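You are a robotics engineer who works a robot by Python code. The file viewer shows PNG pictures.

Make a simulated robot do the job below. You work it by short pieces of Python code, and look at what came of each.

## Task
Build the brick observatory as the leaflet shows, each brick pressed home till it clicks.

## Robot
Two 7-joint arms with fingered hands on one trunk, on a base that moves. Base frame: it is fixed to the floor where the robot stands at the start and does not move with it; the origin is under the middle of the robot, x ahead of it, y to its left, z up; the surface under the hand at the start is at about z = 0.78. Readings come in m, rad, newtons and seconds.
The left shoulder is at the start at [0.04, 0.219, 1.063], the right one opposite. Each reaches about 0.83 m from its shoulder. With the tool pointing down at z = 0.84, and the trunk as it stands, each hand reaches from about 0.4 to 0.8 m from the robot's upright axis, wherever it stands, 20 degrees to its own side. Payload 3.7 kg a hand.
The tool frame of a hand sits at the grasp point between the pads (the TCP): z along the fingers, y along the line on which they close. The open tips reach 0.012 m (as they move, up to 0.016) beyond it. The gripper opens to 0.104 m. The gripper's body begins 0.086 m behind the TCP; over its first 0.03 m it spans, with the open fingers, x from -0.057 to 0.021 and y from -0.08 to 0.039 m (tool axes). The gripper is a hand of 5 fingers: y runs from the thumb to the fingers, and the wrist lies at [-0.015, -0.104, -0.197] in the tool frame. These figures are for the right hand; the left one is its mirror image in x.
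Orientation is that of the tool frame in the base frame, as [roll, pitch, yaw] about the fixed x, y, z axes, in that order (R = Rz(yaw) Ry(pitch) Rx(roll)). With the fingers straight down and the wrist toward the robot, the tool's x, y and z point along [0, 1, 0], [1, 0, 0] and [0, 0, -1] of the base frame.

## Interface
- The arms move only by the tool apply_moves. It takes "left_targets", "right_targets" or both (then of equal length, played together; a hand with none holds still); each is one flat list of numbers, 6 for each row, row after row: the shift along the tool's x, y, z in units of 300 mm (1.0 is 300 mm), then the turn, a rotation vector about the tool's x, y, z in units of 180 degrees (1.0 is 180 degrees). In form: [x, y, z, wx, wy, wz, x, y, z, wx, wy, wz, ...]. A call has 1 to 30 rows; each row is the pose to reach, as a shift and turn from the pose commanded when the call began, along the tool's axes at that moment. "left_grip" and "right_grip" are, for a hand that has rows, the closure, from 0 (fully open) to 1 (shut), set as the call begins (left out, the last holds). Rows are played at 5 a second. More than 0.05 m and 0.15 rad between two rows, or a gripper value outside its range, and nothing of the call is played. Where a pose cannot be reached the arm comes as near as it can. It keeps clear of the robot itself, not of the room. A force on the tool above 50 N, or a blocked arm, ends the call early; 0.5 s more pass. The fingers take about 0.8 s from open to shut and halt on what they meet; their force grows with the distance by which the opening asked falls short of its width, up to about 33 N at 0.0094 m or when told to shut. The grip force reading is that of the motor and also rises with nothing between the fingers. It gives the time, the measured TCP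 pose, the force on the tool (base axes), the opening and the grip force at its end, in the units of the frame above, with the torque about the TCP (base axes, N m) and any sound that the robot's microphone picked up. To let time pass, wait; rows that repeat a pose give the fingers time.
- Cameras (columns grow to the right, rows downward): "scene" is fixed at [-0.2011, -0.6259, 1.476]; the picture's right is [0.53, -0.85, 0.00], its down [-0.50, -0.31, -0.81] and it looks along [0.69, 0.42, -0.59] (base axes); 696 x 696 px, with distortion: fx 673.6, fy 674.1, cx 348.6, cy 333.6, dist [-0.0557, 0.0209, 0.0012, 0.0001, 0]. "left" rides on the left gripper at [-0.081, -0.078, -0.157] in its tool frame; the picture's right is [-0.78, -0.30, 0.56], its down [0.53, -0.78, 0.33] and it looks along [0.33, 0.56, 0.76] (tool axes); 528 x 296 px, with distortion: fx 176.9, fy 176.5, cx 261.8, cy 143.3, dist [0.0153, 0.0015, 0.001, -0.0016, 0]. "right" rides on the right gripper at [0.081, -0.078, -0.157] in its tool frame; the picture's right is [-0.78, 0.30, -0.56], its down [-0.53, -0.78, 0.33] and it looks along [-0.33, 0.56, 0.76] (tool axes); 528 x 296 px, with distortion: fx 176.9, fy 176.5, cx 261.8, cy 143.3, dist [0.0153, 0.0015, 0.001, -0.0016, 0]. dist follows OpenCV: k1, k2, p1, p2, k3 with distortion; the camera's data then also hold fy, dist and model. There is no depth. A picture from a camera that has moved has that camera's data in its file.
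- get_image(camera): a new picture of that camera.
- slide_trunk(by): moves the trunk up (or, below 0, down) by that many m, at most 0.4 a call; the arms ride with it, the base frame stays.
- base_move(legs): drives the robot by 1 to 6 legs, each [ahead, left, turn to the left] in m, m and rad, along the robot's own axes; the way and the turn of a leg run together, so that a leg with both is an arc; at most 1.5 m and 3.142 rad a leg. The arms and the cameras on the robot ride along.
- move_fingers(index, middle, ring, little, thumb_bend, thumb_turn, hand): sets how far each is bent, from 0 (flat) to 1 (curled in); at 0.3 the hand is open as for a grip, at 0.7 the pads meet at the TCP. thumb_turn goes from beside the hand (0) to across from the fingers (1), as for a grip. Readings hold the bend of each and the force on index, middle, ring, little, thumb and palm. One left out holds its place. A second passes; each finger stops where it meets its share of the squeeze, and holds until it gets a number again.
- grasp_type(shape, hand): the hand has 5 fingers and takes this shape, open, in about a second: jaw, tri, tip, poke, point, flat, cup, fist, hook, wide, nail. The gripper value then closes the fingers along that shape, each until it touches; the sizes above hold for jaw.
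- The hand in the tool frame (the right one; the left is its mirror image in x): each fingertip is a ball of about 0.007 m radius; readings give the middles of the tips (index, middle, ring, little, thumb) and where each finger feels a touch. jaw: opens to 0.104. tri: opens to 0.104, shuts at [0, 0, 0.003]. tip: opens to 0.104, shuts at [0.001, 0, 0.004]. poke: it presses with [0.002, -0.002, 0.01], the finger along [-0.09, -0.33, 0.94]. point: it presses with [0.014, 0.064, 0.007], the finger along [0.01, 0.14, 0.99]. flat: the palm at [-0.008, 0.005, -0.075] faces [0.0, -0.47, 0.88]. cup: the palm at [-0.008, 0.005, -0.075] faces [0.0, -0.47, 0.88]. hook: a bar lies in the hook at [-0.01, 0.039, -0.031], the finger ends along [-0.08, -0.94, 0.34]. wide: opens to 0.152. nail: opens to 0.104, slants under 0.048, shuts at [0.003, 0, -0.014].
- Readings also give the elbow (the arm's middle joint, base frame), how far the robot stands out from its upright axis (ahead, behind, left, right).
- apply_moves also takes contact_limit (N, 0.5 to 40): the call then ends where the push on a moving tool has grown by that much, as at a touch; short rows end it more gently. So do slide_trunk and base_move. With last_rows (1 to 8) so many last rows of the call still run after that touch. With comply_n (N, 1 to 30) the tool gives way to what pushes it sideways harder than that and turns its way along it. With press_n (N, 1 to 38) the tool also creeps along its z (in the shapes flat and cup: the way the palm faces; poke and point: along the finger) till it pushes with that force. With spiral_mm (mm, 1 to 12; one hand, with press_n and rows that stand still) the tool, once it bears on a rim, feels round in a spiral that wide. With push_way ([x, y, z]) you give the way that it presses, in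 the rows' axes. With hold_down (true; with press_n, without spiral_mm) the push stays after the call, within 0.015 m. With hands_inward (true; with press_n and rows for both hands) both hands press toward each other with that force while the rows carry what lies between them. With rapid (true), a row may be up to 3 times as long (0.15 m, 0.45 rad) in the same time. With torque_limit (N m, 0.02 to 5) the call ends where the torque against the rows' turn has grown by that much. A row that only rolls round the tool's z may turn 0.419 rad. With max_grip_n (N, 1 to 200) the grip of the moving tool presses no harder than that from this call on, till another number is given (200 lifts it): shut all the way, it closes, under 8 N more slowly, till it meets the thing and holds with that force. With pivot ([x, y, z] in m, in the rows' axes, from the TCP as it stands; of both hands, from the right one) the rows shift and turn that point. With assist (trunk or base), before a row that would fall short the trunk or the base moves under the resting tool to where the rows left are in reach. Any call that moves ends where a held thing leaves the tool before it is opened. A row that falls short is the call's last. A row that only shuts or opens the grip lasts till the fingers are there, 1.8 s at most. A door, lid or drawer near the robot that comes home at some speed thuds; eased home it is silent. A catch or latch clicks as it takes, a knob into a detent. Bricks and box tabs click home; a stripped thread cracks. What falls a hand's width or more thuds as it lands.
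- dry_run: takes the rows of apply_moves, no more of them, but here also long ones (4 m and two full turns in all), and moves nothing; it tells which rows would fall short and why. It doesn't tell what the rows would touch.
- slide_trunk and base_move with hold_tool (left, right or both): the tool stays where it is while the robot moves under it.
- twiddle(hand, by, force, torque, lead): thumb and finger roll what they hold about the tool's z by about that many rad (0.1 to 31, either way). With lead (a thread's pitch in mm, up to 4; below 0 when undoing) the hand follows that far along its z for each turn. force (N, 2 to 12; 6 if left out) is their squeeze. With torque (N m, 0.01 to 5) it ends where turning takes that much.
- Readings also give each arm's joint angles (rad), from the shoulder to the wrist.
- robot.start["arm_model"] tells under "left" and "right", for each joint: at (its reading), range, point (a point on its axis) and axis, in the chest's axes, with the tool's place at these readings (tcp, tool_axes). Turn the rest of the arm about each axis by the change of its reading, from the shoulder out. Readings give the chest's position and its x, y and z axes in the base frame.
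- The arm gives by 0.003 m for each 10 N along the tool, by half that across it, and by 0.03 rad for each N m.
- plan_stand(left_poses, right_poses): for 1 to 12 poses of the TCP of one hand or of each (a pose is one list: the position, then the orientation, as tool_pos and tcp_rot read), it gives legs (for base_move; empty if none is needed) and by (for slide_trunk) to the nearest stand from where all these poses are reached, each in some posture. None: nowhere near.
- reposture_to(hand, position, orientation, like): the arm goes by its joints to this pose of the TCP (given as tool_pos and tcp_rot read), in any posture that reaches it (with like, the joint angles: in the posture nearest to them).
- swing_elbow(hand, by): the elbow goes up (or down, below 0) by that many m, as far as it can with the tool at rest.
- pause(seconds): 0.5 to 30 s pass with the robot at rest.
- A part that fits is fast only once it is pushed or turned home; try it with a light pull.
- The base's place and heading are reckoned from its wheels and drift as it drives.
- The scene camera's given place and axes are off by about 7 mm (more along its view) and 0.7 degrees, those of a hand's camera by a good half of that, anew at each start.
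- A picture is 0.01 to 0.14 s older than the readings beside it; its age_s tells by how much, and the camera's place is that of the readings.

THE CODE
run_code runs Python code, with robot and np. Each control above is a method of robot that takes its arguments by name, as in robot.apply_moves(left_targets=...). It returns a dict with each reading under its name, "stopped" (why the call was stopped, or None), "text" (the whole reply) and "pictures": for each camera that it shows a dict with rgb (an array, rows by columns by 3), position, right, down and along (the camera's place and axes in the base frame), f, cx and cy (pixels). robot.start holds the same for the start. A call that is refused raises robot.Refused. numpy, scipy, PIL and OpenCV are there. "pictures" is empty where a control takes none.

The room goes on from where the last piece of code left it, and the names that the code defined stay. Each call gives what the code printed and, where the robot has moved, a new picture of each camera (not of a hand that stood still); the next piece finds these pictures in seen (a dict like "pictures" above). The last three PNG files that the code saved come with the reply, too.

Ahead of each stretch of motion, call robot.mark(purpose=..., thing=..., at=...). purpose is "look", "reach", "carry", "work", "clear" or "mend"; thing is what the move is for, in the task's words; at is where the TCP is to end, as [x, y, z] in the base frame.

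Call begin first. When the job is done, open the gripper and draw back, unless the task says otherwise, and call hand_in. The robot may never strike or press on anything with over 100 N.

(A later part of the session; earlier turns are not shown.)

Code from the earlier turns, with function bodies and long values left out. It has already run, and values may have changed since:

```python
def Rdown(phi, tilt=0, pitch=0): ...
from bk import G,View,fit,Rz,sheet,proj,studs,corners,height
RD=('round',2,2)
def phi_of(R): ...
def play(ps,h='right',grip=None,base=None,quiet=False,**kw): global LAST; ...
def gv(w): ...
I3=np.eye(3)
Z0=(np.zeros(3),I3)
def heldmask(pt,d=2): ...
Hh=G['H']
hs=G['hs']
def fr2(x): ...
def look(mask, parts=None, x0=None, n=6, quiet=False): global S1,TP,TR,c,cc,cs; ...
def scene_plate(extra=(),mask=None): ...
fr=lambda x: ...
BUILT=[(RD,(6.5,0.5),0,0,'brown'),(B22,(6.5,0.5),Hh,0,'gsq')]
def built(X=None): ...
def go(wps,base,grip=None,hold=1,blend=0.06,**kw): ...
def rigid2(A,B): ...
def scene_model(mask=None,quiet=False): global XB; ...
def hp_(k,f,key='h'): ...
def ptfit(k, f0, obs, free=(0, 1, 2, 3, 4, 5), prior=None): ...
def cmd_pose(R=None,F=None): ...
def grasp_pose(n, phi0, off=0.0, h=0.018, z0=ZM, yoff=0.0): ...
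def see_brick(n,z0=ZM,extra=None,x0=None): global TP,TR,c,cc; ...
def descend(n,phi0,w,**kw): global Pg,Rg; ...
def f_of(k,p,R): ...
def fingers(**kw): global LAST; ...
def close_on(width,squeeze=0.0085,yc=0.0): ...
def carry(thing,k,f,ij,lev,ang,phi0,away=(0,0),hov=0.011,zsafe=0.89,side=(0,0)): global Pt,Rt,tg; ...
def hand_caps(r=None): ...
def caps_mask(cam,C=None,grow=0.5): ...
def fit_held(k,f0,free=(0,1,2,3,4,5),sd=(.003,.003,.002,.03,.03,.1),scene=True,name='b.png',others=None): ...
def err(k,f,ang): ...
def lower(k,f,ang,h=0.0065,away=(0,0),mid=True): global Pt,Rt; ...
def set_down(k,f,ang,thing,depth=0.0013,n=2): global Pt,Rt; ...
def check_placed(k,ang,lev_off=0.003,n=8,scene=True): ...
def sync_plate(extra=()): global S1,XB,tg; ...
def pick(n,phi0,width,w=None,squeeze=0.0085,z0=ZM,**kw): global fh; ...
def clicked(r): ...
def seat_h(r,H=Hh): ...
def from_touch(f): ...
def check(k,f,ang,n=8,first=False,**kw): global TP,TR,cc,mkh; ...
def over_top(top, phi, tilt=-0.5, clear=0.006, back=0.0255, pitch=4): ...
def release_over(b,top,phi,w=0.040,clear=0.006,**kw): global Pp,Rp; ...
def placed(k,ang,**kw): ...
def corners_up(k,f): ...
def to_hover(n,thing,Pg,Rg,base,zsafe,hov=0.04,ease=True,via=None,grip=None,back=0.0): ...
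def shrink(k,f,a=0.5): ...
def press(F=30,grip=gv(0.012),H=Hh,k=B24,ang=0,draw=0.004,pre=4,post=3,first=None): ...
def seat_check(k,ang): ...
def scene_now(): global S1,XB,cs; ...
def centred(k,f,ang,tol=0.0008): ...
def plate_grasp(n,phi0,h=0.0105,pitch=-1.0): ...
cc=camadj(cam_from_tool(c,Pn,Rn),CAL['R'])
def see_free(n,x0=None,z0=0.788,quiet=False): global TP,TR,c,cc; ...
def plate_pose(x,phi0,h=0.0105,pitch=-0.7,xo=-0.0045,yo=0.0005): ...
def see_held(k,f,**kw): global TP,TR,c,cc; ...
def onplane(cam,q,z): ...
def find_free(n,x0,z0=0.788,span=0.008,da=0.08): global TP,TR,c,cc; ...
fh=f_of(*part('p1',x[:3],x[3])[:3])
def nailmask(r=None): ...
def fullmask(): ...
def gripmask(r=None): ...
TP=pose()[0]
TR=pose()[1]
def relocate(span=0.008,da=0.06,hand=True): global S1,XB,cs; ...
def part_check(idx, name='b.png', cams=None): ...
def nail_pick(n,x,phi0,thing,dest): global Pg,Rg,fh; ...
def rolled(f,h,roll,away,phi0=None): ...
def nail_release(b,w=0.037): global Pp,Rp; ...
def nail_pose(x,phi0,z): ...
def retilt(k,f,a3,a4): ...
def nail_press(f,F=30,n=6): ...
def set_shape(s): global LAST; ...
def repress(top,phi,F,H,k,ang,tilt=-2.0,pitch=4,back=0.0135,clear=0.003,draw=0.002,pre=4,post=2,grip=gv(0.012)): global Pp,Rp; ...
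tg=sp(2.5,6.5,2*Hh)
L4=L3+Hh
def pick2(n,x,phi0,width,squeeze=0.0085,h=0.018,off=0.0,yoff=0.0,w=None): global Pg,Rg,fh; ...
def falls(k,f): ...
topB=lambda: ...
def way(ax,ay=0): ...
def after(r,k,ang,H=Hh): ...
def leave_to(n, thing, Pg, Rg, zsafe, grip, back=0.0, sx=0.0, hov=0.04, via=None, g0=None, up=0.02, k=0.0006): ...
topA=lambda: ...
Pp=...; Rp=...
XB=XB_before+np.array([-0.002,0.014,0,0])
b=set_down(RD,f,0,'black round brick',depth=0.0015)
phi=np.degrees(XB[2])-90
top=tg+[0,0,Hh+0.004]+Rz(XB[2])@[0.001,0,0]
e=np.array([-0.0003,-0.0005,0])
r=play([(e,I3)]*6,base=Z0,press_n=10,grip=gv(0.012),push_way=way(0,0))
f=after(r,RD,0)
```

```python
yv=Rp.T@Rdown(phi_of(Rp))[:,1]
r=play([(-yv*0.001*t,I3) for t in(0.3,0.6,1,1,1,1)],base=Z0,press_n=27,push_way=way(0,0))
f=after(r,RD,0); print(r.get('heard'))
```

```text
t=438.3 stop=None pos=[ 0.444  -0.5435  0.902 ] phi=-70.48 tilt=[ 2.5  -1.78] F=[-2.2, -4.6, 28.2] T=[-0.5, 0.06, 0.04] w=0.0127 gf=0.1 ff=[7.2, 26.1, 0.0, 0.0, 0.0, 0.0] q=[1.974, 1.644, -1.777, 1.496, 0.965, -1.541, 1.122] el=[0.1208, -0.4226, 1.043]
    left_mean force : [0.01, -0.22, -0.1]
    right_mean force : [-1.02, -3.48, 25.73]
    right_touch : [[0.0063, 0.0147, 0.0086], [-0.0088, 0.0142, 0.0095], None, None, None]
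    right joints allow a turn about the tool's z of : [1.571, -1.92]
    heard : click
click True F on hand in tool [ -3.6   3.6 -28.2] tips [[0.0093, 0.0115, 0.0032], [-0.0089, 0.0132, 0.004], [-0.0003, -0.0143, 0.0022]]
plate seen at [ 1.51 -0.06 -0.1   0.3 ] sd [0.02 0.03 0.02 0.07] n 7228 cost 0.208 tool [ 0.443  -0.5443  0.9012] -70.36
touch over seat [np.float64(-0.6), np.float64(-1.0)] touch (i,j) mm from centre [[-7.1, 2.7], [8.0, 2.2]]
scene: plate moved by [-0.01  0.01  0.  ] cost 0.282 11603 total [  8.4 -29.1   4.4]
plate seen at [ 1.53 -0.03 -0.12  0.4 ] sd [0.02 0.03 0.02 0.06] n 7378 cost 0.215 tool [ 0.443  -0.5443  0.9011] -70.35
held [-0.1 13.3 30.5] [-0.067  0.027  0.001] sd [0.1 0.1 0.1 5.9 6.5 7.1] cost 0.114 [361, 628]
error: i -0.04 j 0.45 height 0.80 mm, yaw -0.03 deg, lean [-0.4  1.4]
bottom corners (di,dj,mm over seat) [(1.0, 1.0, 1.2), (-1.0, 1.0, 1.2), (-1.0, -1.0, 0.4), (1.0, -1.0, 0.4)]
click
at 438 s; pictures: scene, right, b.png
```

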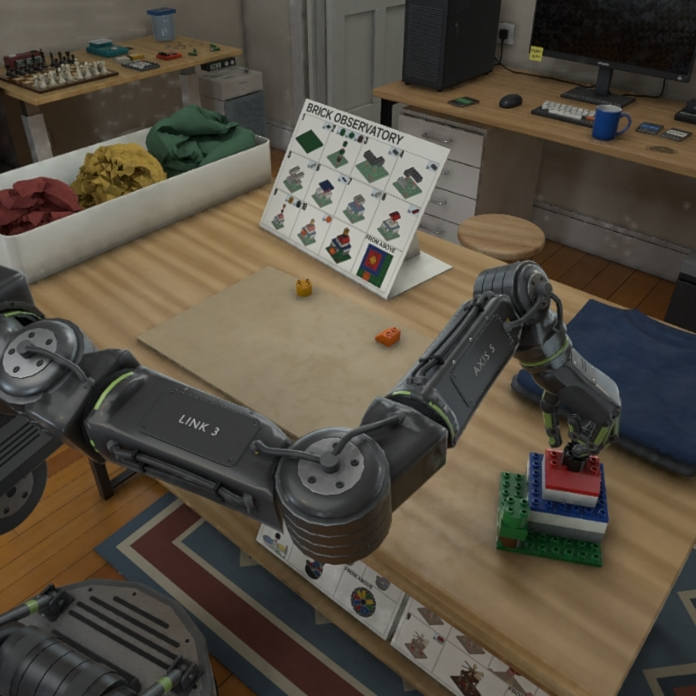

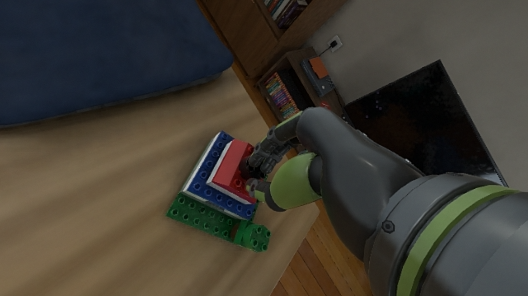

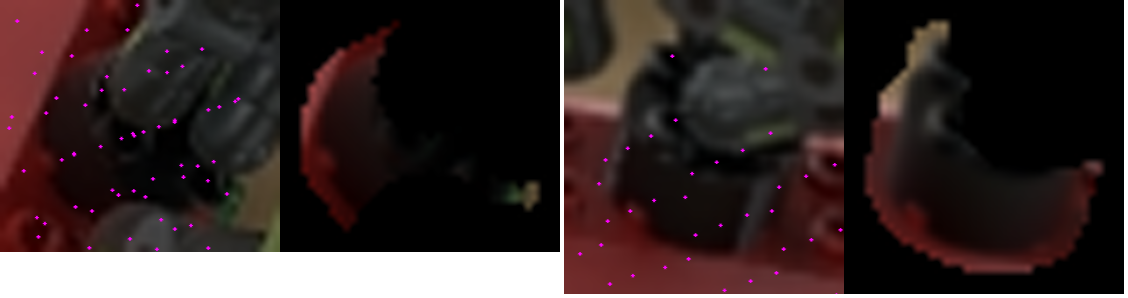

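```python
BUILT.append((RD,(2.5,4.5),L4+Hh,0,'black'))
Pg,Rg=grasp_pose('gold',-45,off=-0.00075,h=0.0175,z0=0.787)
r=leave_to('gold','gold round brick',Pg,Rg,0.95,gv(0.044),back=0.0015,hov=0.04,up=0.016)
if r is not None and not r['stopped']:
    relocate(hand=False); part_check(len(built())-1)
    x=see_free('gold',z0=0.787)
```

```text
t=439.6 stop=None pos=[ 0.4418 -0.5425  0.9198] phi=-70.54 tilt=[ 4.04 -1.95] F=[-1.1, -0.6, -0.1] T=[0.01, 0.01, 0.0] w=0.013 gf=0.0 ff=[0.0, 0.0, 0.1, 0.0, 0.0, 0.0] q=[1.991, 1.632, -1.719, 1.48, 0.979, -1.616, 1.075] el=[0.1253, -0.4234, 1.0493]
    right joints allow a turn about the tool's z of : [1.571, -1.92]
21 rows
t=444.8 stop=None pos=[0.6945 0.0311 0.8465] phi=-45.48 tilt=[0.03 0.  ] F=[0.2, -0.2, 0.0] T=[-0.02, 0.02, 0.02] w=0.0435 gf=0.1 ff=[0.1, 0.0, 0.0, 0.0, 0.0, 0.0] q=[1.639, 0.19, -1.749, 0.976, 1.077, -1.548, 1.709] el=[0.4069, -0.1148, 1.073]
    right joints allow a turn about the tool's z of : [0.349, -2.094]
coarse [0.4553 0.     0.     0.    ]
scene: plate moved by [ 0.01 -0.    0.01] cost 0.331 13050 -> total from start [  9.1 -30.3   4.1]
black corners [(1.0, 1.0, -0.5), (-1.0, 1.0, -0.2), (-1.0, -1.0, 0.0), (1.0, -1.0, -0.3)] cost 0.173
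gold at [0.6915 0.0312 0.781  0.7841] moved [-1.21 -1.87  0.39 -2.91] cost 0.19 n 938 in tool [-0.0017 -0.0025  0.0631 -0.0002 -0.0003 -0.0048]
at 445 s; pictures: scene, right, left, c.png, a.png
```

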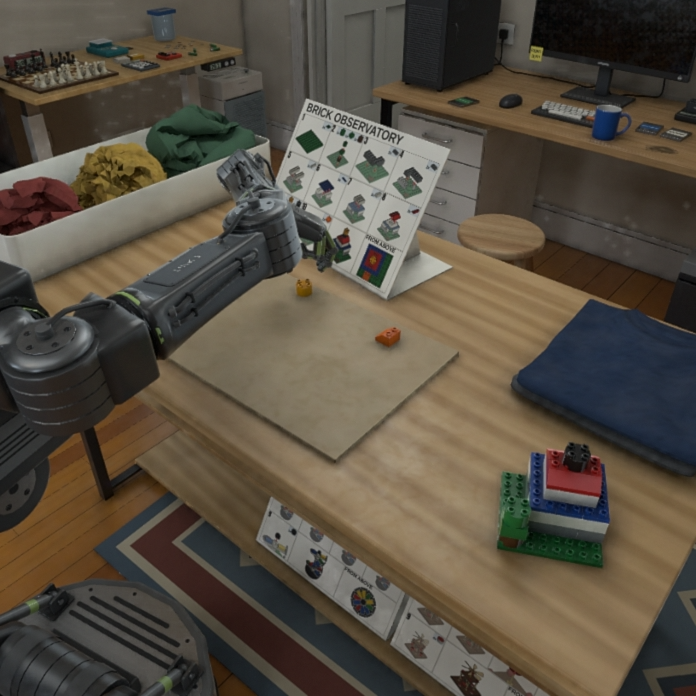

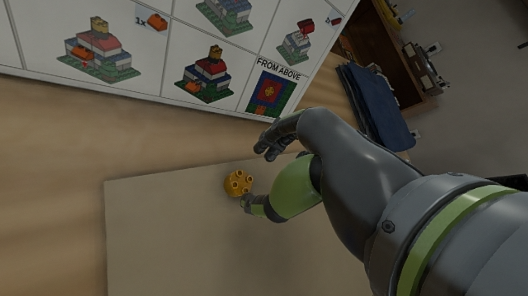

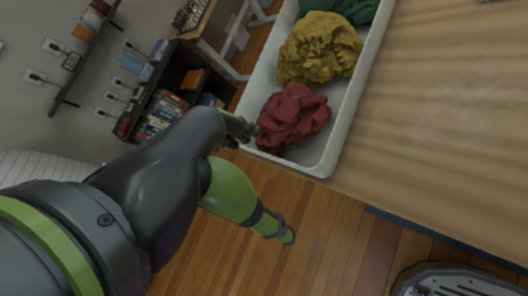

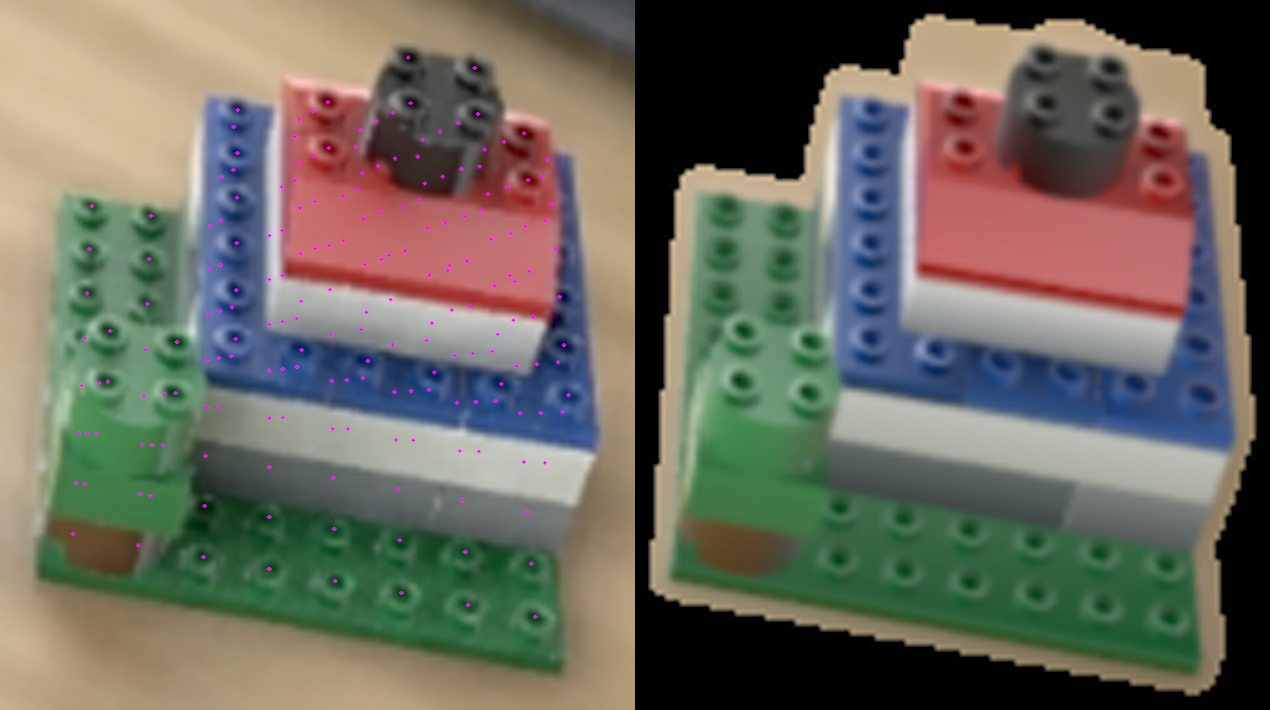

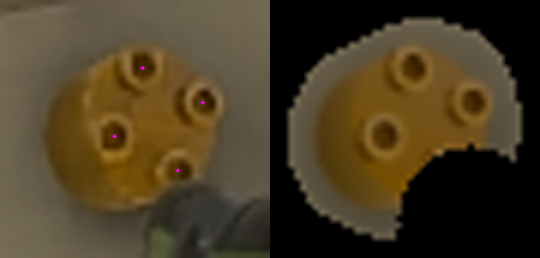

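```python
cp=np.array(cc['position']); p=np.array([x[0],x[1],x[3]+0.015]); ry=p-cp; p2=p+ry*(0.7865-x[3])/ry[2]
x2=np.array([p2[0],p2[1],x[2],0.7865]); print(x2)
ok=pick2('gold',x2,-45,0.0314,squeeze=0.0096,h=0.0185,off=-0.00075,yoff=-0.0008); print(ok)
if ok: f=see_held(RD,from_touch(fh))
```

```text
[0.6915 0.0326 0.781  0.7865]
4 rows
t=446.1 stop=None pos=[0.696  0.036  0.8054] phi=-44.56 tilt=[-0.03 -0.17] F=[1.3, 0.1, -0.5] T=[-0.02, -0.01, 0.04] w=0.0435 gf=0.1 ff=[0.0, 0.0, 0.0, 0.0, 0.0, 0.0] q=[1.564, 0.173, -1.759, 0.946, 1.03, -1.489, 1.723] el=[0.4069, -0.1118, 1.0459]
    right joints allow a turn about the tool's z of : [0.349, -2.094]
gold at [0.6919 0.034  0.7823 0.7867] moved [0.37 1.46 0.07 0.22] cost 0.299 n 941 in tool [-0.0042 -0.0019  0.0189 -0.0003  0.0033  0.0101]
t=447.3 stop=None pos=[0.696  0.036  0.8058] phi=-44.56 tilt=[-0.03 -0.17] F=[0.0, -0.6, 1.3] T=[0.0, -0.02, 0.01] w=0.0237 gf=12.5 ff=[4.7, 9.0, 0.1, 0.0, 11.3, 0.1] q=[1.564, 0.173, -1.759, 0.946, 1.031, -1.489, 1.723] el=[0.4069, -0.1118, 1.0459]
    left_mean force : [-0.11, -0.1, 0.05]
    right_mean force : [0.34, 0.09, 0.27]
    right_touch : [[0.0031, 0.013, 0.0054], [-0.0084, 0.0134, 0.0045], None, None, [0.0004, -0.016, 0.0041]]
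     [0.61, 0.61, 0.95, 0.96, 0.62, 1.0] [[0.0062, 0.0178, 0.005], [-0.0102, 0.018, 0.0045], [0.002, -0.0216, 0.0032]]
True
held [-4.4 -0.9 19.1] [-0.014  0.002  0.117] sd [0.3 0.3 0.5 8.4 9.2 8. ] cost 0.289 [679]
world [0.6924 0.0332 0.787 ] tool [0.6962 0.0357 0.8061]
at 447 s; pictures: scene, right, a.png, b.png
```

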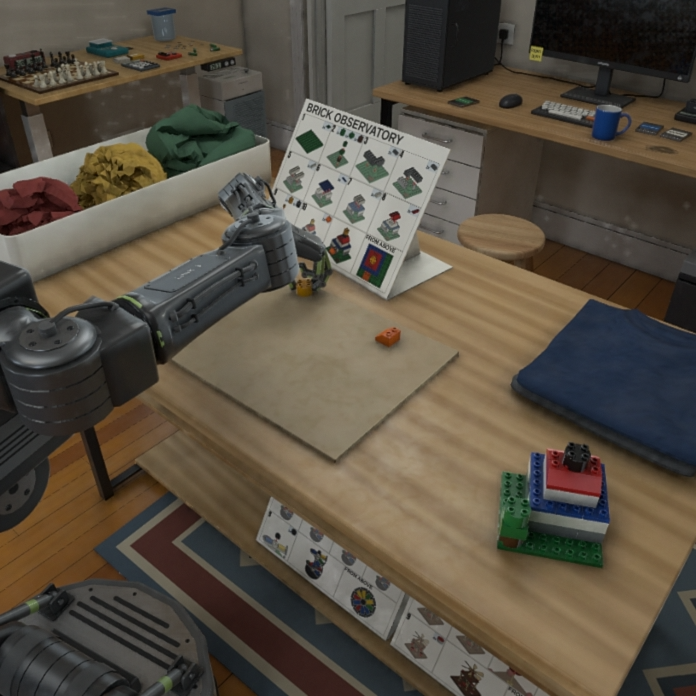

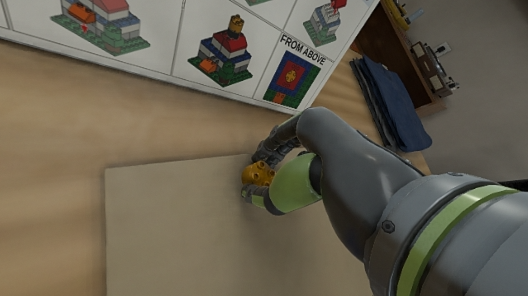

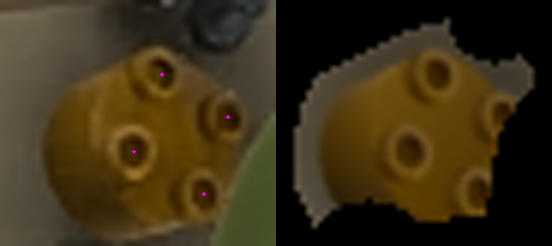

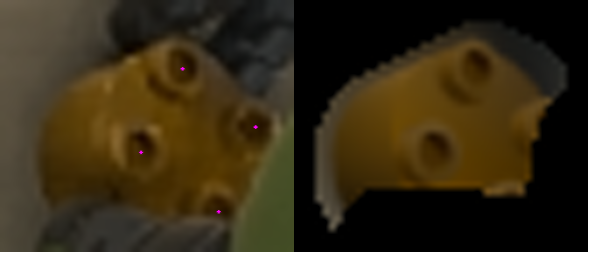

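```python
f=np.array([-0.0035,-0.0012,0.0180,-0.007,0.0,0.10])
r=carry('gold round brick',RD,f,(2.5,4.5),L4+2*Hh,0,-70,hov=0.014,zsafe=0.95)
if r is not None and not r['stopped']: f=check(RD,f,0)
```

```text
24 rows
t=453.3 stop=None pos=[ 0.4466 -0.5557  0.9185] phi=-65.02 tilt=[0.49 0.29] F=[0.3, 0.3, -0.4] T=[0.03, 0.01, -0.01] w=0.024 gf=11.2 ff=[3.1, 7.6, 0.0, 0.0, 10.5, 0.1] q=[1.977, 1.681, -1.719, 1.501, 0.962, -1.484, 1.005] el=[0.1067, -0.4256, 1.0444]
    right_touch : [[0.003, 0.0141, 0.0045], [-0.0115, 0.0151, 0.0053], None, None, [-0.0018, -0.0149, 0.0024]]
    right joints allow a turn about the tool's z of : [1.571, -1.745]
plate seen at [ 0.51  0.42 -0.26  1.59] sd [0.02 0.03 0.02 0.07] n 8130 cost 0.22 tool [ 0.4468 -0.5571  0.9166] -64.75
scene: plate moved by [-0.01  0.01 -0.02] cost 0.294 12312 total [  9.1 -30.2   4.1]
held [-4.8 -1.5 16.2] [ 0.018 -0.034  0.058] sd [0.1 0.1 0.1 4.7 3.7 5.3] cost 0.29 [731, 753]
error: i 4.71 j -0.78 height 12.12 mm, yaw 2.55 deg, lean [ 2.2 -0.5]
at 453 s; pictures: scene, right, b.png
```

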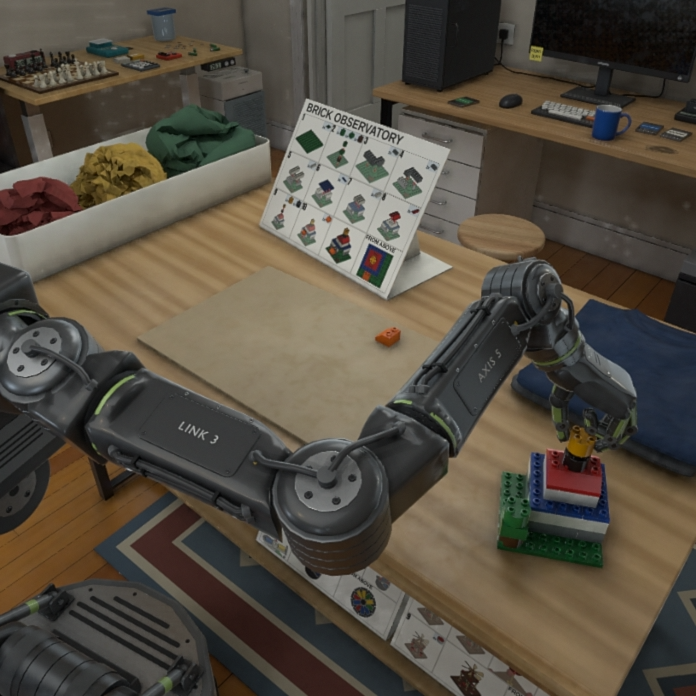

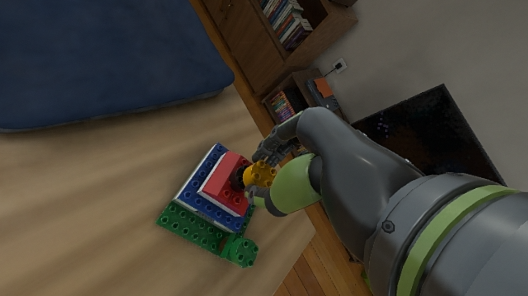

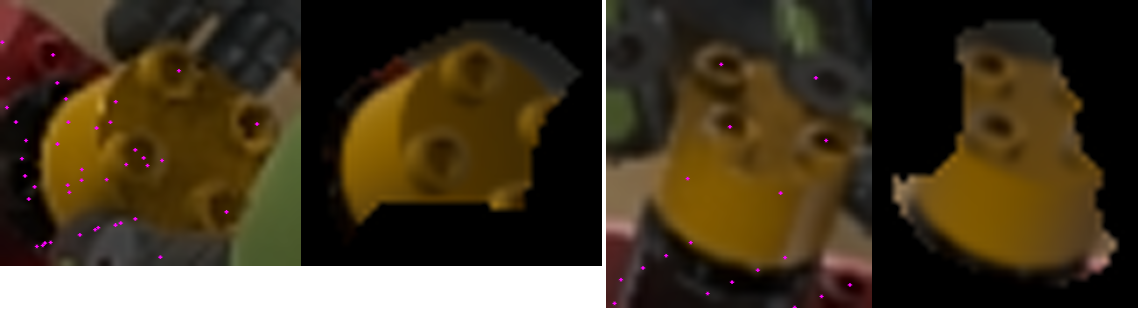

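```python
f=retilt(RD,f,f[3]*0.7,f[4]*0.8)
r=lower(RD,f,0,h=0.007,mid=False)
f=check(RD,f,0)
```

```text
2 rows
t=454.4 stop=None pos=[ 0.4526 -0.5564  0.9115] phi=-67.67 tilt=[-0.61  1.43] F=[0.3, 0.5, -0.3] T=[-0.02, -0.03, -0.02] w=0.024 gf=10.5 ff=[3.2, 7.6, 0.0, 0.0, 10.5, 0.0] q=[1.962, 1.677, -1.733, 1.513, 0.944, -1.466, 1.086] el=[0.1099, -0.4238, 1.0435]
    right_touch : [[0.0026, 0.0143, 0.0041], [-0.0108, 0.0154, 0.0049], None, None, [-0.0007, -0.0154, 0.003]]
    right joints allow a turn about the tool's z of : [1.571, -1.92]
plate seen at [ 0.55 -0.17 -0.29  0.77] sd [0.02 0.03 0.02 0.06] n 8103 cost 0.232 tool [ 0.452  -0.5559  0.9109] -67.36
scene: plate moved by [-0.01  0.   -0.01] cost 0.292 12309 total [  9.  -30.2   4.1]
held [-5.  -1.3 16.7] [ 0.026 -0.034  0.06 ] sd [0.1 0.1 0.1 4.6 4.1 4.8] cost 0.264 [725, 703]
error: i -0.81 j 0.15 height 5.91 mm, yaw -0.19 deg, lean [ 0.7 -0.6]
at 454 s; pictures: scene, right, b.png
```

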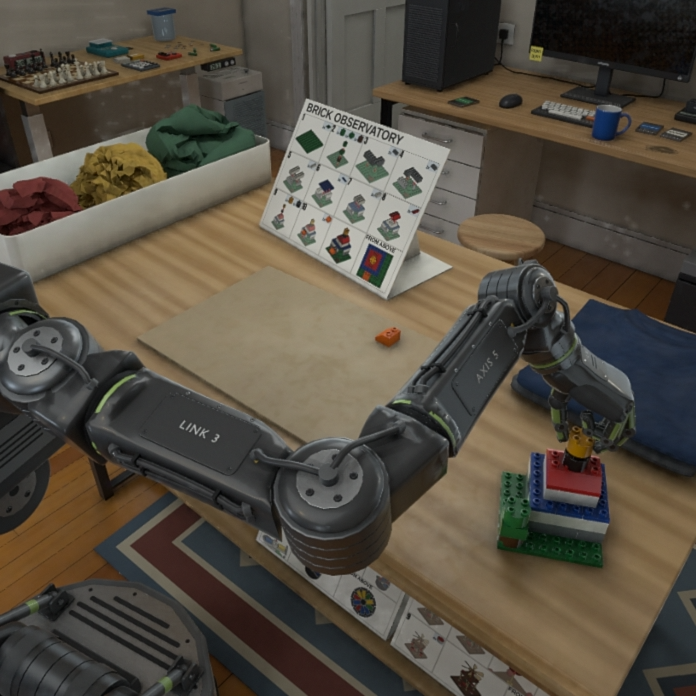

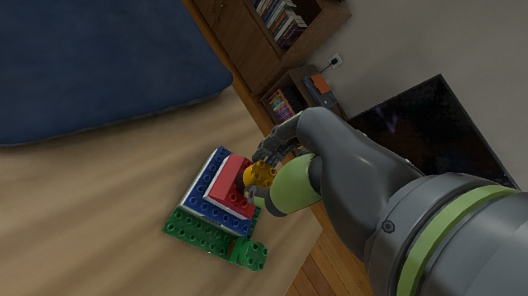

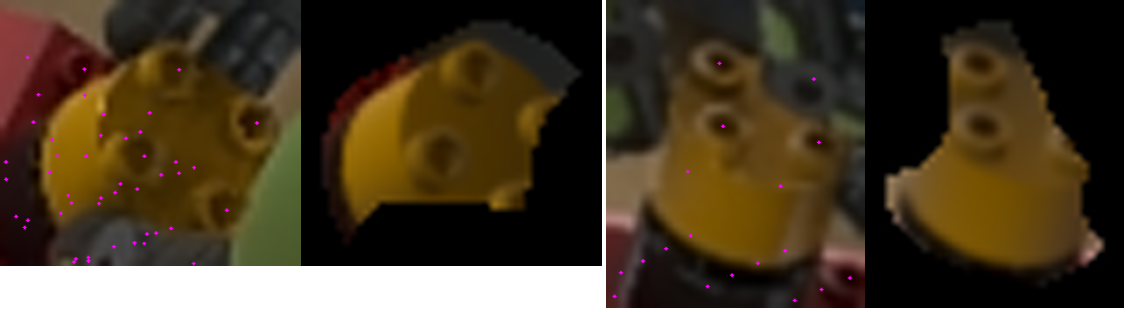

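```python
b=set_down(RD,f,0,'gold round brick',depth=0.0012)
f=check(RD,f,0); centred(RD,f,0); corners_up(RD,f)
```

```text
t=455.2 stop=None pos=[ 0.4519 -0.555   0.909 ] phi=-67.26 tilt=[-1.52  2.24] F=[-0.1, 0.8, 3.0] T=[0.02, 0.05, 0.01] w=0.0244 gf=10.6 ff=[1.6, 7.9, 0.1, 0.0, 10.6, 0.0] q=[1.957, 1.696, -1.738, 1.536, 0.935, -1.438, 1.098] el=[0.1043, -0.4271, 1.0431]
    right_touch : [[0.0031, 0.0138, 0.0045], [-0.0115, 0.0156, 0.0046], None, None, [-0.0013, -0.0148, 0.0029]]
    right joints allow a turn about the tool's z of : [1.745, -1.92]
plate seen at [ 0.78  0.9  -0.14  0.61] sd [0.02 0.03 0.02 0.06] n 8346 cost 0.221 tool [ 0.4508 -0.556   0.9084] -67.09
scene: plate moved by [0.24 0.42 0.17] cost 0.288 12170 total [  9.3 -29.8   4.3]
held [-5.1 -1.2 16.3] [ 0.025 -0.038  0.058] sd [0.1 0.1 0.1 4.6 3.9 5.1] cost 0.287 [696, 682]
error: i 0.16 j 0.24 height 3.69 mm, yaw 0.21 deg, lean [-0.1  0.1]
worst corner off by 0.37 mm; height 3.69
bottom corners (di,dj,mm over seat) [(1.0, 1.0, 3.7), (-1.0, 1.0, 3.7), (-1.0, -1.0, 3.7), (1.0, -1.0, 3.7)]
at 455 s; pictures: scene, b.png
```

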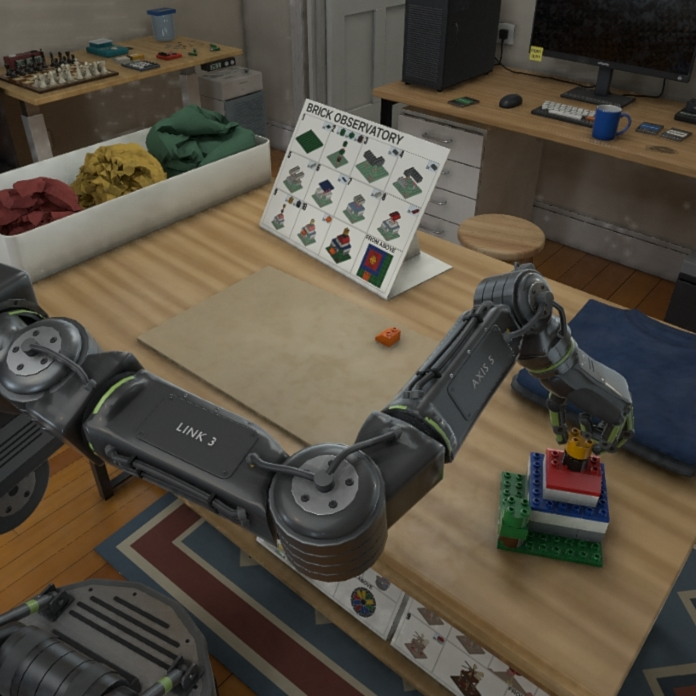

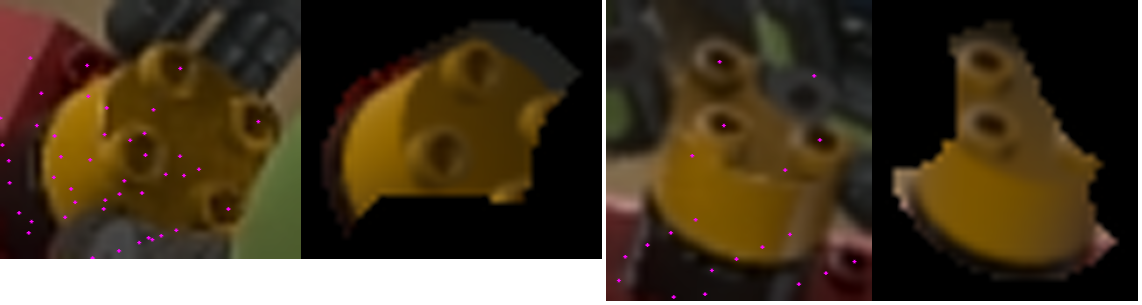

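```python
phi=np.degrees(XB[2])-90
top=tg+[0,0,Hh+0.004]+Rz(XB[2])@[0.0012,0,0]
r=release_over(b,top,phi,w=0.042,clear=0.007,back=0.012,pitch=4,tilt=-2)
f=placed(RD,0); corners_up(RD,f); centred(RD,f,0)
```

```text
t=456.9 stop=None pos=[ 0.446  -0.545   0.9357] phi=-70.54 tilt=[ 4.16 -1.84] F=[-0.2, -0.7, -0.1] T=[0.01, 0.01, 0.0] w=0.0426 gf=0.1 ff=[0.0, 0.1, 0.0, 0.1, 0.0, 0.0] q=[1.972, 1.607, -1.663, 1.445, 0.981, -1.641, 1.049] el=[0.1295, -0.422, 1.0541]
    right joints allow a turn about the tool's z of : [1.396, -1.92]
scene: plate moved by [0.04 0.01 0.03] cost 0.301 12130 total [  9.3 -29.8   4.3]
plate seen at [ 0.14 -0.1  -0.16  1.18] sd [0.03 0.03 0.02 0.07] n 6272 cost 0.208 tool [ 0.4448 -0.5455  0.9346] -70.48
held [-0.4 13.9 42.2] [-0.056  0.034 -0.007] sd [0.1 0.1 0.1 3.8 3.8 3.9] cost 0.271 [908, 1017]
error: i 0.10 j -0.12 height 3.30 mm, yaw 0.37 deg, lean [ 0.2 -0.9]
press pose off by [-0.2076  0.189   0.4968] tips [[0.0092, 0.0284, 0.0037], [-0.0091, 0.0294, 0.0037], [0.0005, -0.0284, 0.0028]]
bottom corners (di,dj,mm over seat) [(1.0, 1.0, 3.0), (-1.0, 1.0, 3.1), (-1.0, -1.0, 3.6), (1.0, -1.0, 3.5)]
worst corner off by 0.3 mm; height 3.3
at 457 s; pictures: scene, right, b.png
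```

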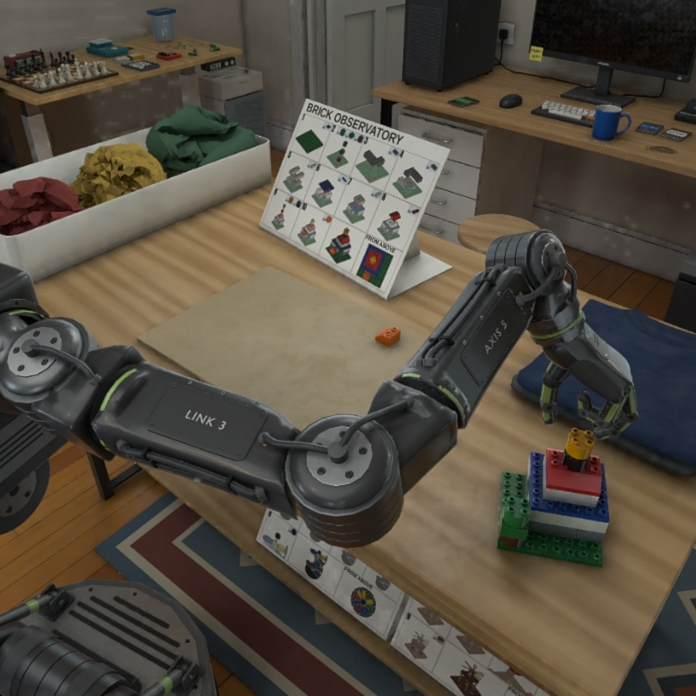

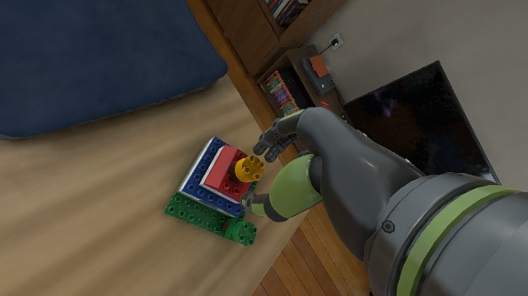

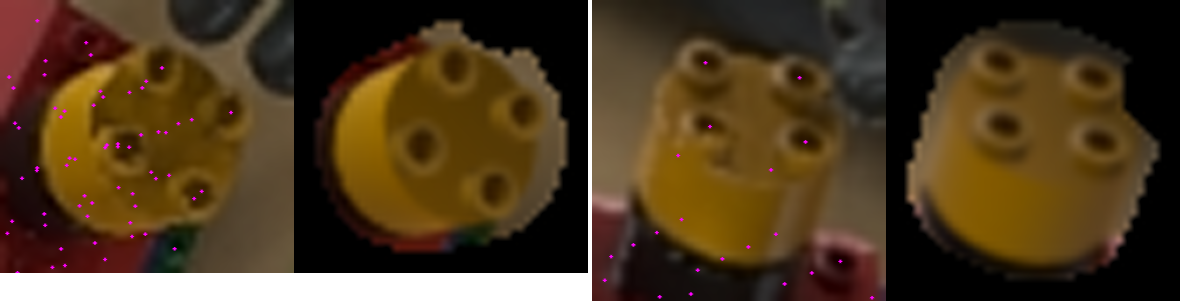

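```python
robot.mark(purpose='work',thing='gold round brick',at=(Pp-[0,0,0.015]).tolist())
e=np.array([-0.001,-0.0008,0])
r=play([(e,I3)]*4,base=Z0,press_n=12,grip=gv(0.012),push_way=way(0,0))
T=r.get('right_touch') or [None]*5
look(fullmask()|heldmask((RD,TR.T@(tg-TP),TR.T@Rz(XB[2])),3),built,n=2)
tc=[(-(Rz(XB[2]).T@(TP+TR@t-tg))[:2]*1000).round(1) for t in T if t is not None]; print(tc)
if not clicked(r) and T[0] is not None and T[1] is not None and np.abs(np.mean(tc,0)).max()<3.5:
    yv=Rp.T@Rdown(phi_of(Rp))[:,1]
    r=play([(-yv*0.0007*t,I3) for t in(0.3,0.6,1,1,1,1)],base=Z0,press_n=27,push_way=way(0,0))
f=after(r,RD,0); print(r.get('heard'))
```

```text
t=458.2 stop=None pos=[ 0.4432 -0.5441  0.9299] phi=-70.48 tilt=[ 4.1  -1.84] F=[0.2, 0.2, 0.0] T=[-0.01, 0.01, -0.02] w=0.011 gf=0.0 ff=[0.0, 0.0, 0.1, 0.1, 0.0, 0.0] q=[1.962, 1.62, -1.669, 1.464, 0.983, -1.63, 1.061] el=[0.1229, -0.4235, 1.0538]
    left_mean force : [0.13, -0.05, 0.14]
    right_mean force : [0.0, -0.05, 0.01]
    right joints allow a turn about the tool's z of : [1.571, -1.92]
plate seen at [ 0.06 -0.49 -0.16  0.54] sd [0.02 0.03 0.02 0.07] n 6306 cost 0.208 tool [ 0.4429 -0.5443  0.9291] -70.38
[]
click False F on hand in tool [ 0.3 -0.1  0. ] tips [[0.0075, 0.0097, 0.0032], [-0.0078, 0.012, 0.0035], [-0.0011, -0.0093, 0.0019]]
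plate seen at [ 0.02 -0.51 -0.15  0.43] sd [0.02 0.03 0.02 0.07] n 6346 cost 0.221 tool [ 0.4429 -0.5443  0.9292] -70.39
Traceback (most recent call last):
  File "code263", line 10, in <module>
    f=after(r,RD,0); print(r.get('heard'))
  File "code233", line 5, in after
    look(fullmask()|heldmask((k,TR.T@(tg-TP),TR.T@Rz(XB[2]+ang)),3),built,n=3); print('touch over seat',seat_h(r,H),'touch (i,j) mm from centre',[(-(Rz(XB[2]).T@(TP+TR@t-tg))[:2]*1000).round(1).tolist() for t in r['right_touch'] if t is not None]); return seat_check(k,ang)
                                                                                                        ~~~~~~^^^^^
  File "code126", line 2, in seat_h
    def seat_h(r,H=Hh): return [round(((TP+TR@t)[2]-tg[2]-H-hs)*1000,1) for t in r['right_touch'] if t is not None]
                                                                                 ~^^^^^^^^^^^^^^^
KeyError: 'right_touch'
at 458 s; pictures: scene, right
```

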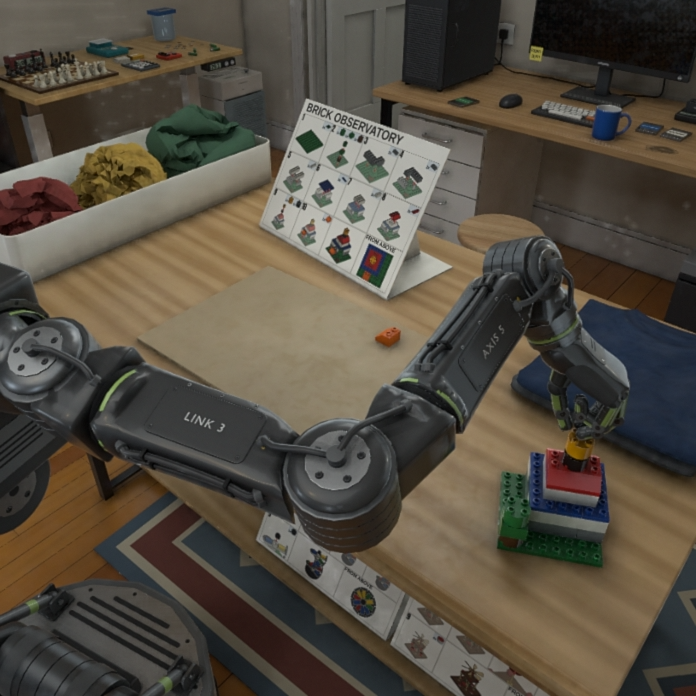

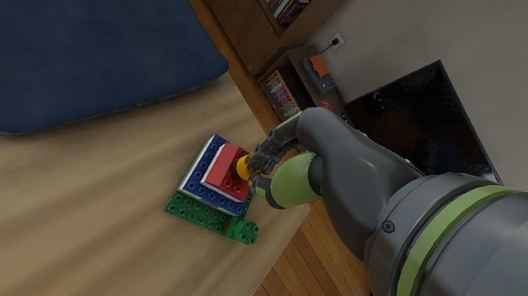

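```python
f=seat_check(RD,0)
for i in(0,1,4): print((-(Rz(XB[2]).T@(TP+TR@np.array(r['right_fingertips'][i])-tg-[0,0,Hh+hs+0.0033]))*[1000,1000,-1000]).round(1))
print(r['right_bend'])
```

```text
scene: plate moved by [0.02 0.02 0.01] cost 0.301 12163 total [  9.3 -29.8   4.3]
plate seen at [-0.02 -0.55 -0.16  0.4 ] sd [0.02 0.03 0.02 0.07] n 6430 cost 0.216 tool [ 0.443  -0.5442  0.9293] -70.38
held [ 0.8 15.1 36.2] [-0.039  0.048  0.005] sd [0.1 0.1 0.1 4.9 4.3 6.6] cost 0.228 [340, 698]
error: i -0.03 j -0.11 height 3.81 mm, yaw -0.30 deg, lean [-0.2 -2.1]
bottom corners (di,dj,mm over seat) [(1.0, 1.0, 3.0), (-1.0, 1.0, 3.5), (-1.0, -1.0, 4.6), (1.0, -1.0, 4.1)]
[-7.8 -3.2 10.5]
[ 7.5 -0.9 10.6]
[  0.8 -22.   13.5]
[0.68, 0.67, 0.96, 0.97, 0.66, 1.0]
at 458 s; pictures: b.png
```

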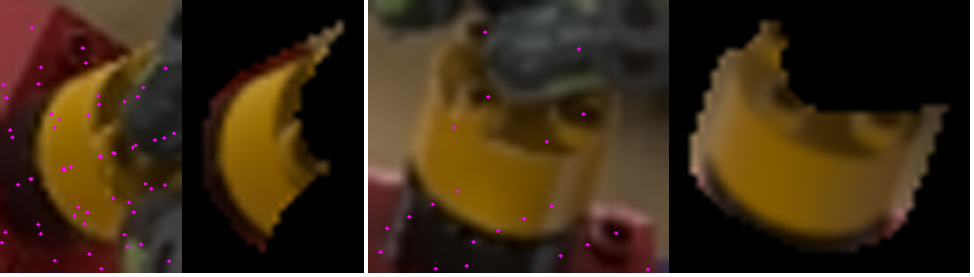

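```python
e=np.array([0.0,0.0015,0])
r=play([(e,I3)]*4,base=Z0,press_n=13,push_way=way(0,0))
T=r.get('right_touch') or [None]*5
look(fullmask()|heldmask((RD,TR.T@(tg-TP),TR.T@Rz(XB[2])),3),built,n=2)
tc=[(-(Rz(XB[2]).T@(TP+TR@t-tg))[:2]*1000).round(1) for t in T if t is not None]; print(tc)
if not clicked(r) and T[0] is not None and T[1] is not None and T[4] is None and np.abs(np.mean(tc,0)).max()<3.5:
    yv=Rp.T@Rdown(phi_of(Rp))[:,1]; dr=0.0007 if np.mean(tc,0)[1]>0 else 0
    r=play([(-yv*dr*t,I3) for t in(0.3,0.6,1,1,1,1)],base=Z0,press_n=27,push_way=way(0,0))
if r.get('right_touch'): f=after(r,RD,0)
print(r.get('heard'))
```

```text
t=459.5 stop=None pos=[ 0.4443 -0.545   0.9211] phi=-70.51 tilt=[ 3.58 -1.72] F=[-0.7, -0.6, 10.2] T=[-0.14, -0.01, 0.02] w=0.0126 gf=0.0 ff=[3.0, 8.3, 0.1, 0.1, 0.0, 0.0] q=[1.941, 1.625, -1.679, 1.468, 0.981, -1.595, 1.079] el=[0.1238, -0.4231, 1.0514]
    left_mean force : [0.55, -0.07, -0.1]
    right_mean force : [-0.15, -0.57, 8.63]
    right_touch : [[0.0063, 0.0144, 0.0083], [-0.0083, 0.0138, 0.0086], None, None, None]
    right joints allow a turn about the tool's z of : [1.571, -1.92]
    heard : click
plate seen at [ 0.25 -0.14 -0.18  0.29] sd [0.03 0.03 0.02 0.07] n 6577 cost 0.19 tool [ 0.4439 -0.5453  0.9212] -70.37
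[array([-7. ,  2.5]), array([7.6, 1.9])]
click True F on hand in tool [ -0.9   0.3 -10.2] tips [[0.0088, 0.0119, 0.0035], [-0.0086, 0.0116, 0.0031], [0.0001, -0.0139, 0.0028]]
plate seen at [ 0.25 -0.13 -0.19  0.33] sd [0.03 0.03 0.02 0.07] n 6686 cost 0.207 tool [ 0.4439 -0.5453  0.9212] -70.36
touch over seat [np.float64(0.5), np.float64(0.7)] touch (i,j) mm from centre [[-7.0, 2.5], [7.6, 1.9]]
scene: plate moved by [ 0.   -0.01 -0.  ] cost 0.299 12149 total [  9.3 -29.8   4.3]
plate seen at [ 0.25 -0.12 -0.19  0.36] sd [0.03 0.03 0.02 0.07] n 6748 cost 0.216 tool [ 0.4439 -0.5453  0.9211] -70.36
held [-0.1 13.3 30.6] [-0.062  0.026  0.028] sd [0.1 0.1 0.1 5.6 3.9 5.6] cost 0.212 [338, 641]
error: i 0.06 j 0.06 height 1.52 mm, yaw -1.51 deg, lean [0.2 0.1]
bottom corners (di,dj,mm over seat) [(1.0, 1.0, 1.6), (-1.0, 1.0, 1.5), (-1.0, -1.0, 1.5), (1.0, -1.0, 1.6)]
click
at 459 s; pictures: scene, right, b.png
```

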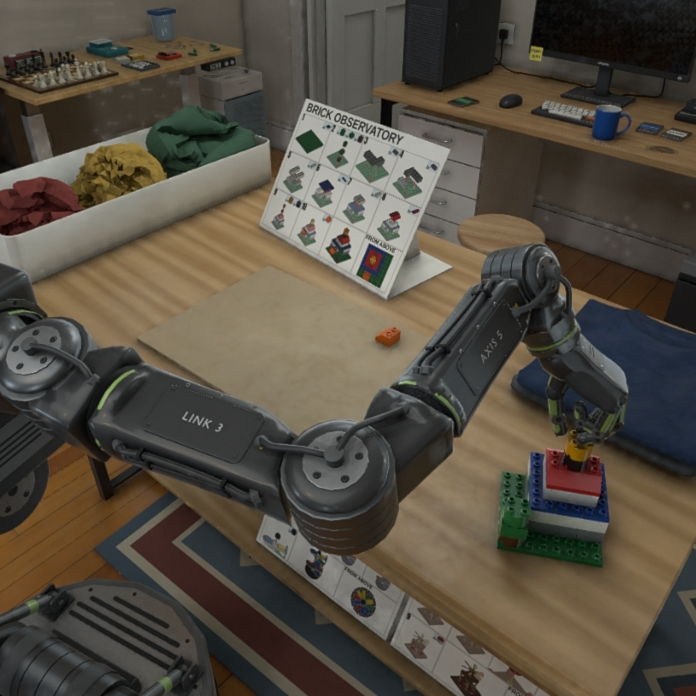

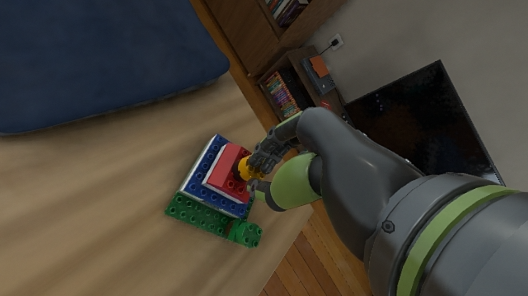

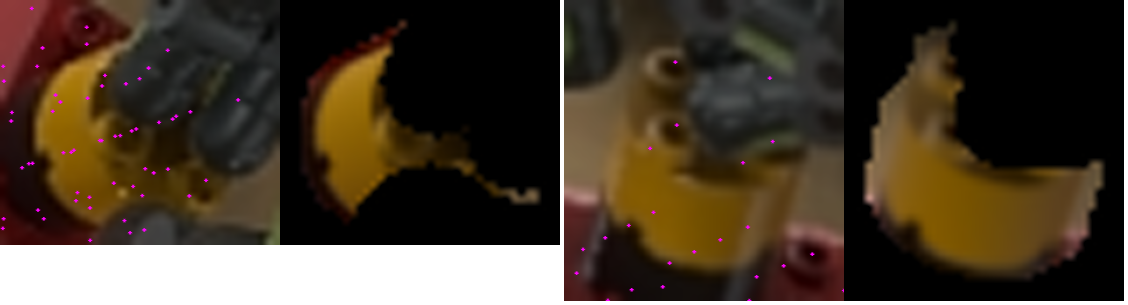

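```python
yv=Rp.T@Rdown(phi_of(Rp))[:,1]
r=play([(-yv*0.0005*t,I3) for t in(0.4,0.8,1,1)],base=Z0,press_n=24,push_way=way(0,0))
f=after(r,RD,0); print(r.get('heard'))
```

```text
t=460.6 stop=None pos=[ 0.4443 -0.5449  0.9214] phi=-70.37 tilt=[ 3.01 -1.55] F=[-0.8, -1.7, 22.9] T=[-0.37, 0.0, 0.04] w=0.0135 gf=0.0 ff=[6.5, 19.3, 0.1, 0.0, 0.0, 0.1] q=[1.932, 1.628, -1.681, 1.475, 0.974, -1.581, 1.087] el=[0.124, -0.4222, 1.0496]
    right_touch : [[0.0064, 0.0163, 0.0076], [-0.0101, 0.0145, 0.0093], None, None, None]
    right joints allow a turn about the tool's z of : [1.571, -1.92]
click False F on hand in tool [ -1.3   1.3 -22.9] tips [[0.0081, 0.0122, 0.0036], [-0.009, 0.0132, 0.0027], [0.0001, -0.0139, 0.0028]]
plate seen at [-0.17  0.03 -0.17  0.48] sd [0.03 0.03 0.02 0.07] n 6731 cost 0.22 tool [ 0.4445 -0.5449  0.9207] -70.28
touch over seat [np.float64(0.8), np.float64(-0.3)] touch (i,j) mm from centre [[-7.9, 4.4], [8.7, 2.5]]
scene: plate moved by [-0.01  0.01  0.  ] cost 0.299 12149 total [  9.3 -29.8   4.3]
plate seen at [-0.11  0.1  -0.18  0.77] sd [0.02 0.03 0.02 0.07] n 6829 cost 0.227 tool [ 0.4445 -0.545   0.9204] -70.27
held [-0.6 13.2 30.4] [-0.06   0.025  0.025] sd [0.1 0.1 0.1 5.6 3.7 5.5] cost 0.21 [351, 654]
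error: i -0.14 j 0.22 height 1.26 mm, yaw -1.25 deg, lean [-0.1  0.5]
bottom corners (di,dj,mm over seat) [(1.0, 1.0, 1.4), (-1.0, 1.0, 1.4), (-1.0, -1.0, 1.1), (1.0, -1.0, 1.1)]
None
at 461 s; pictures: scene, b.png
```

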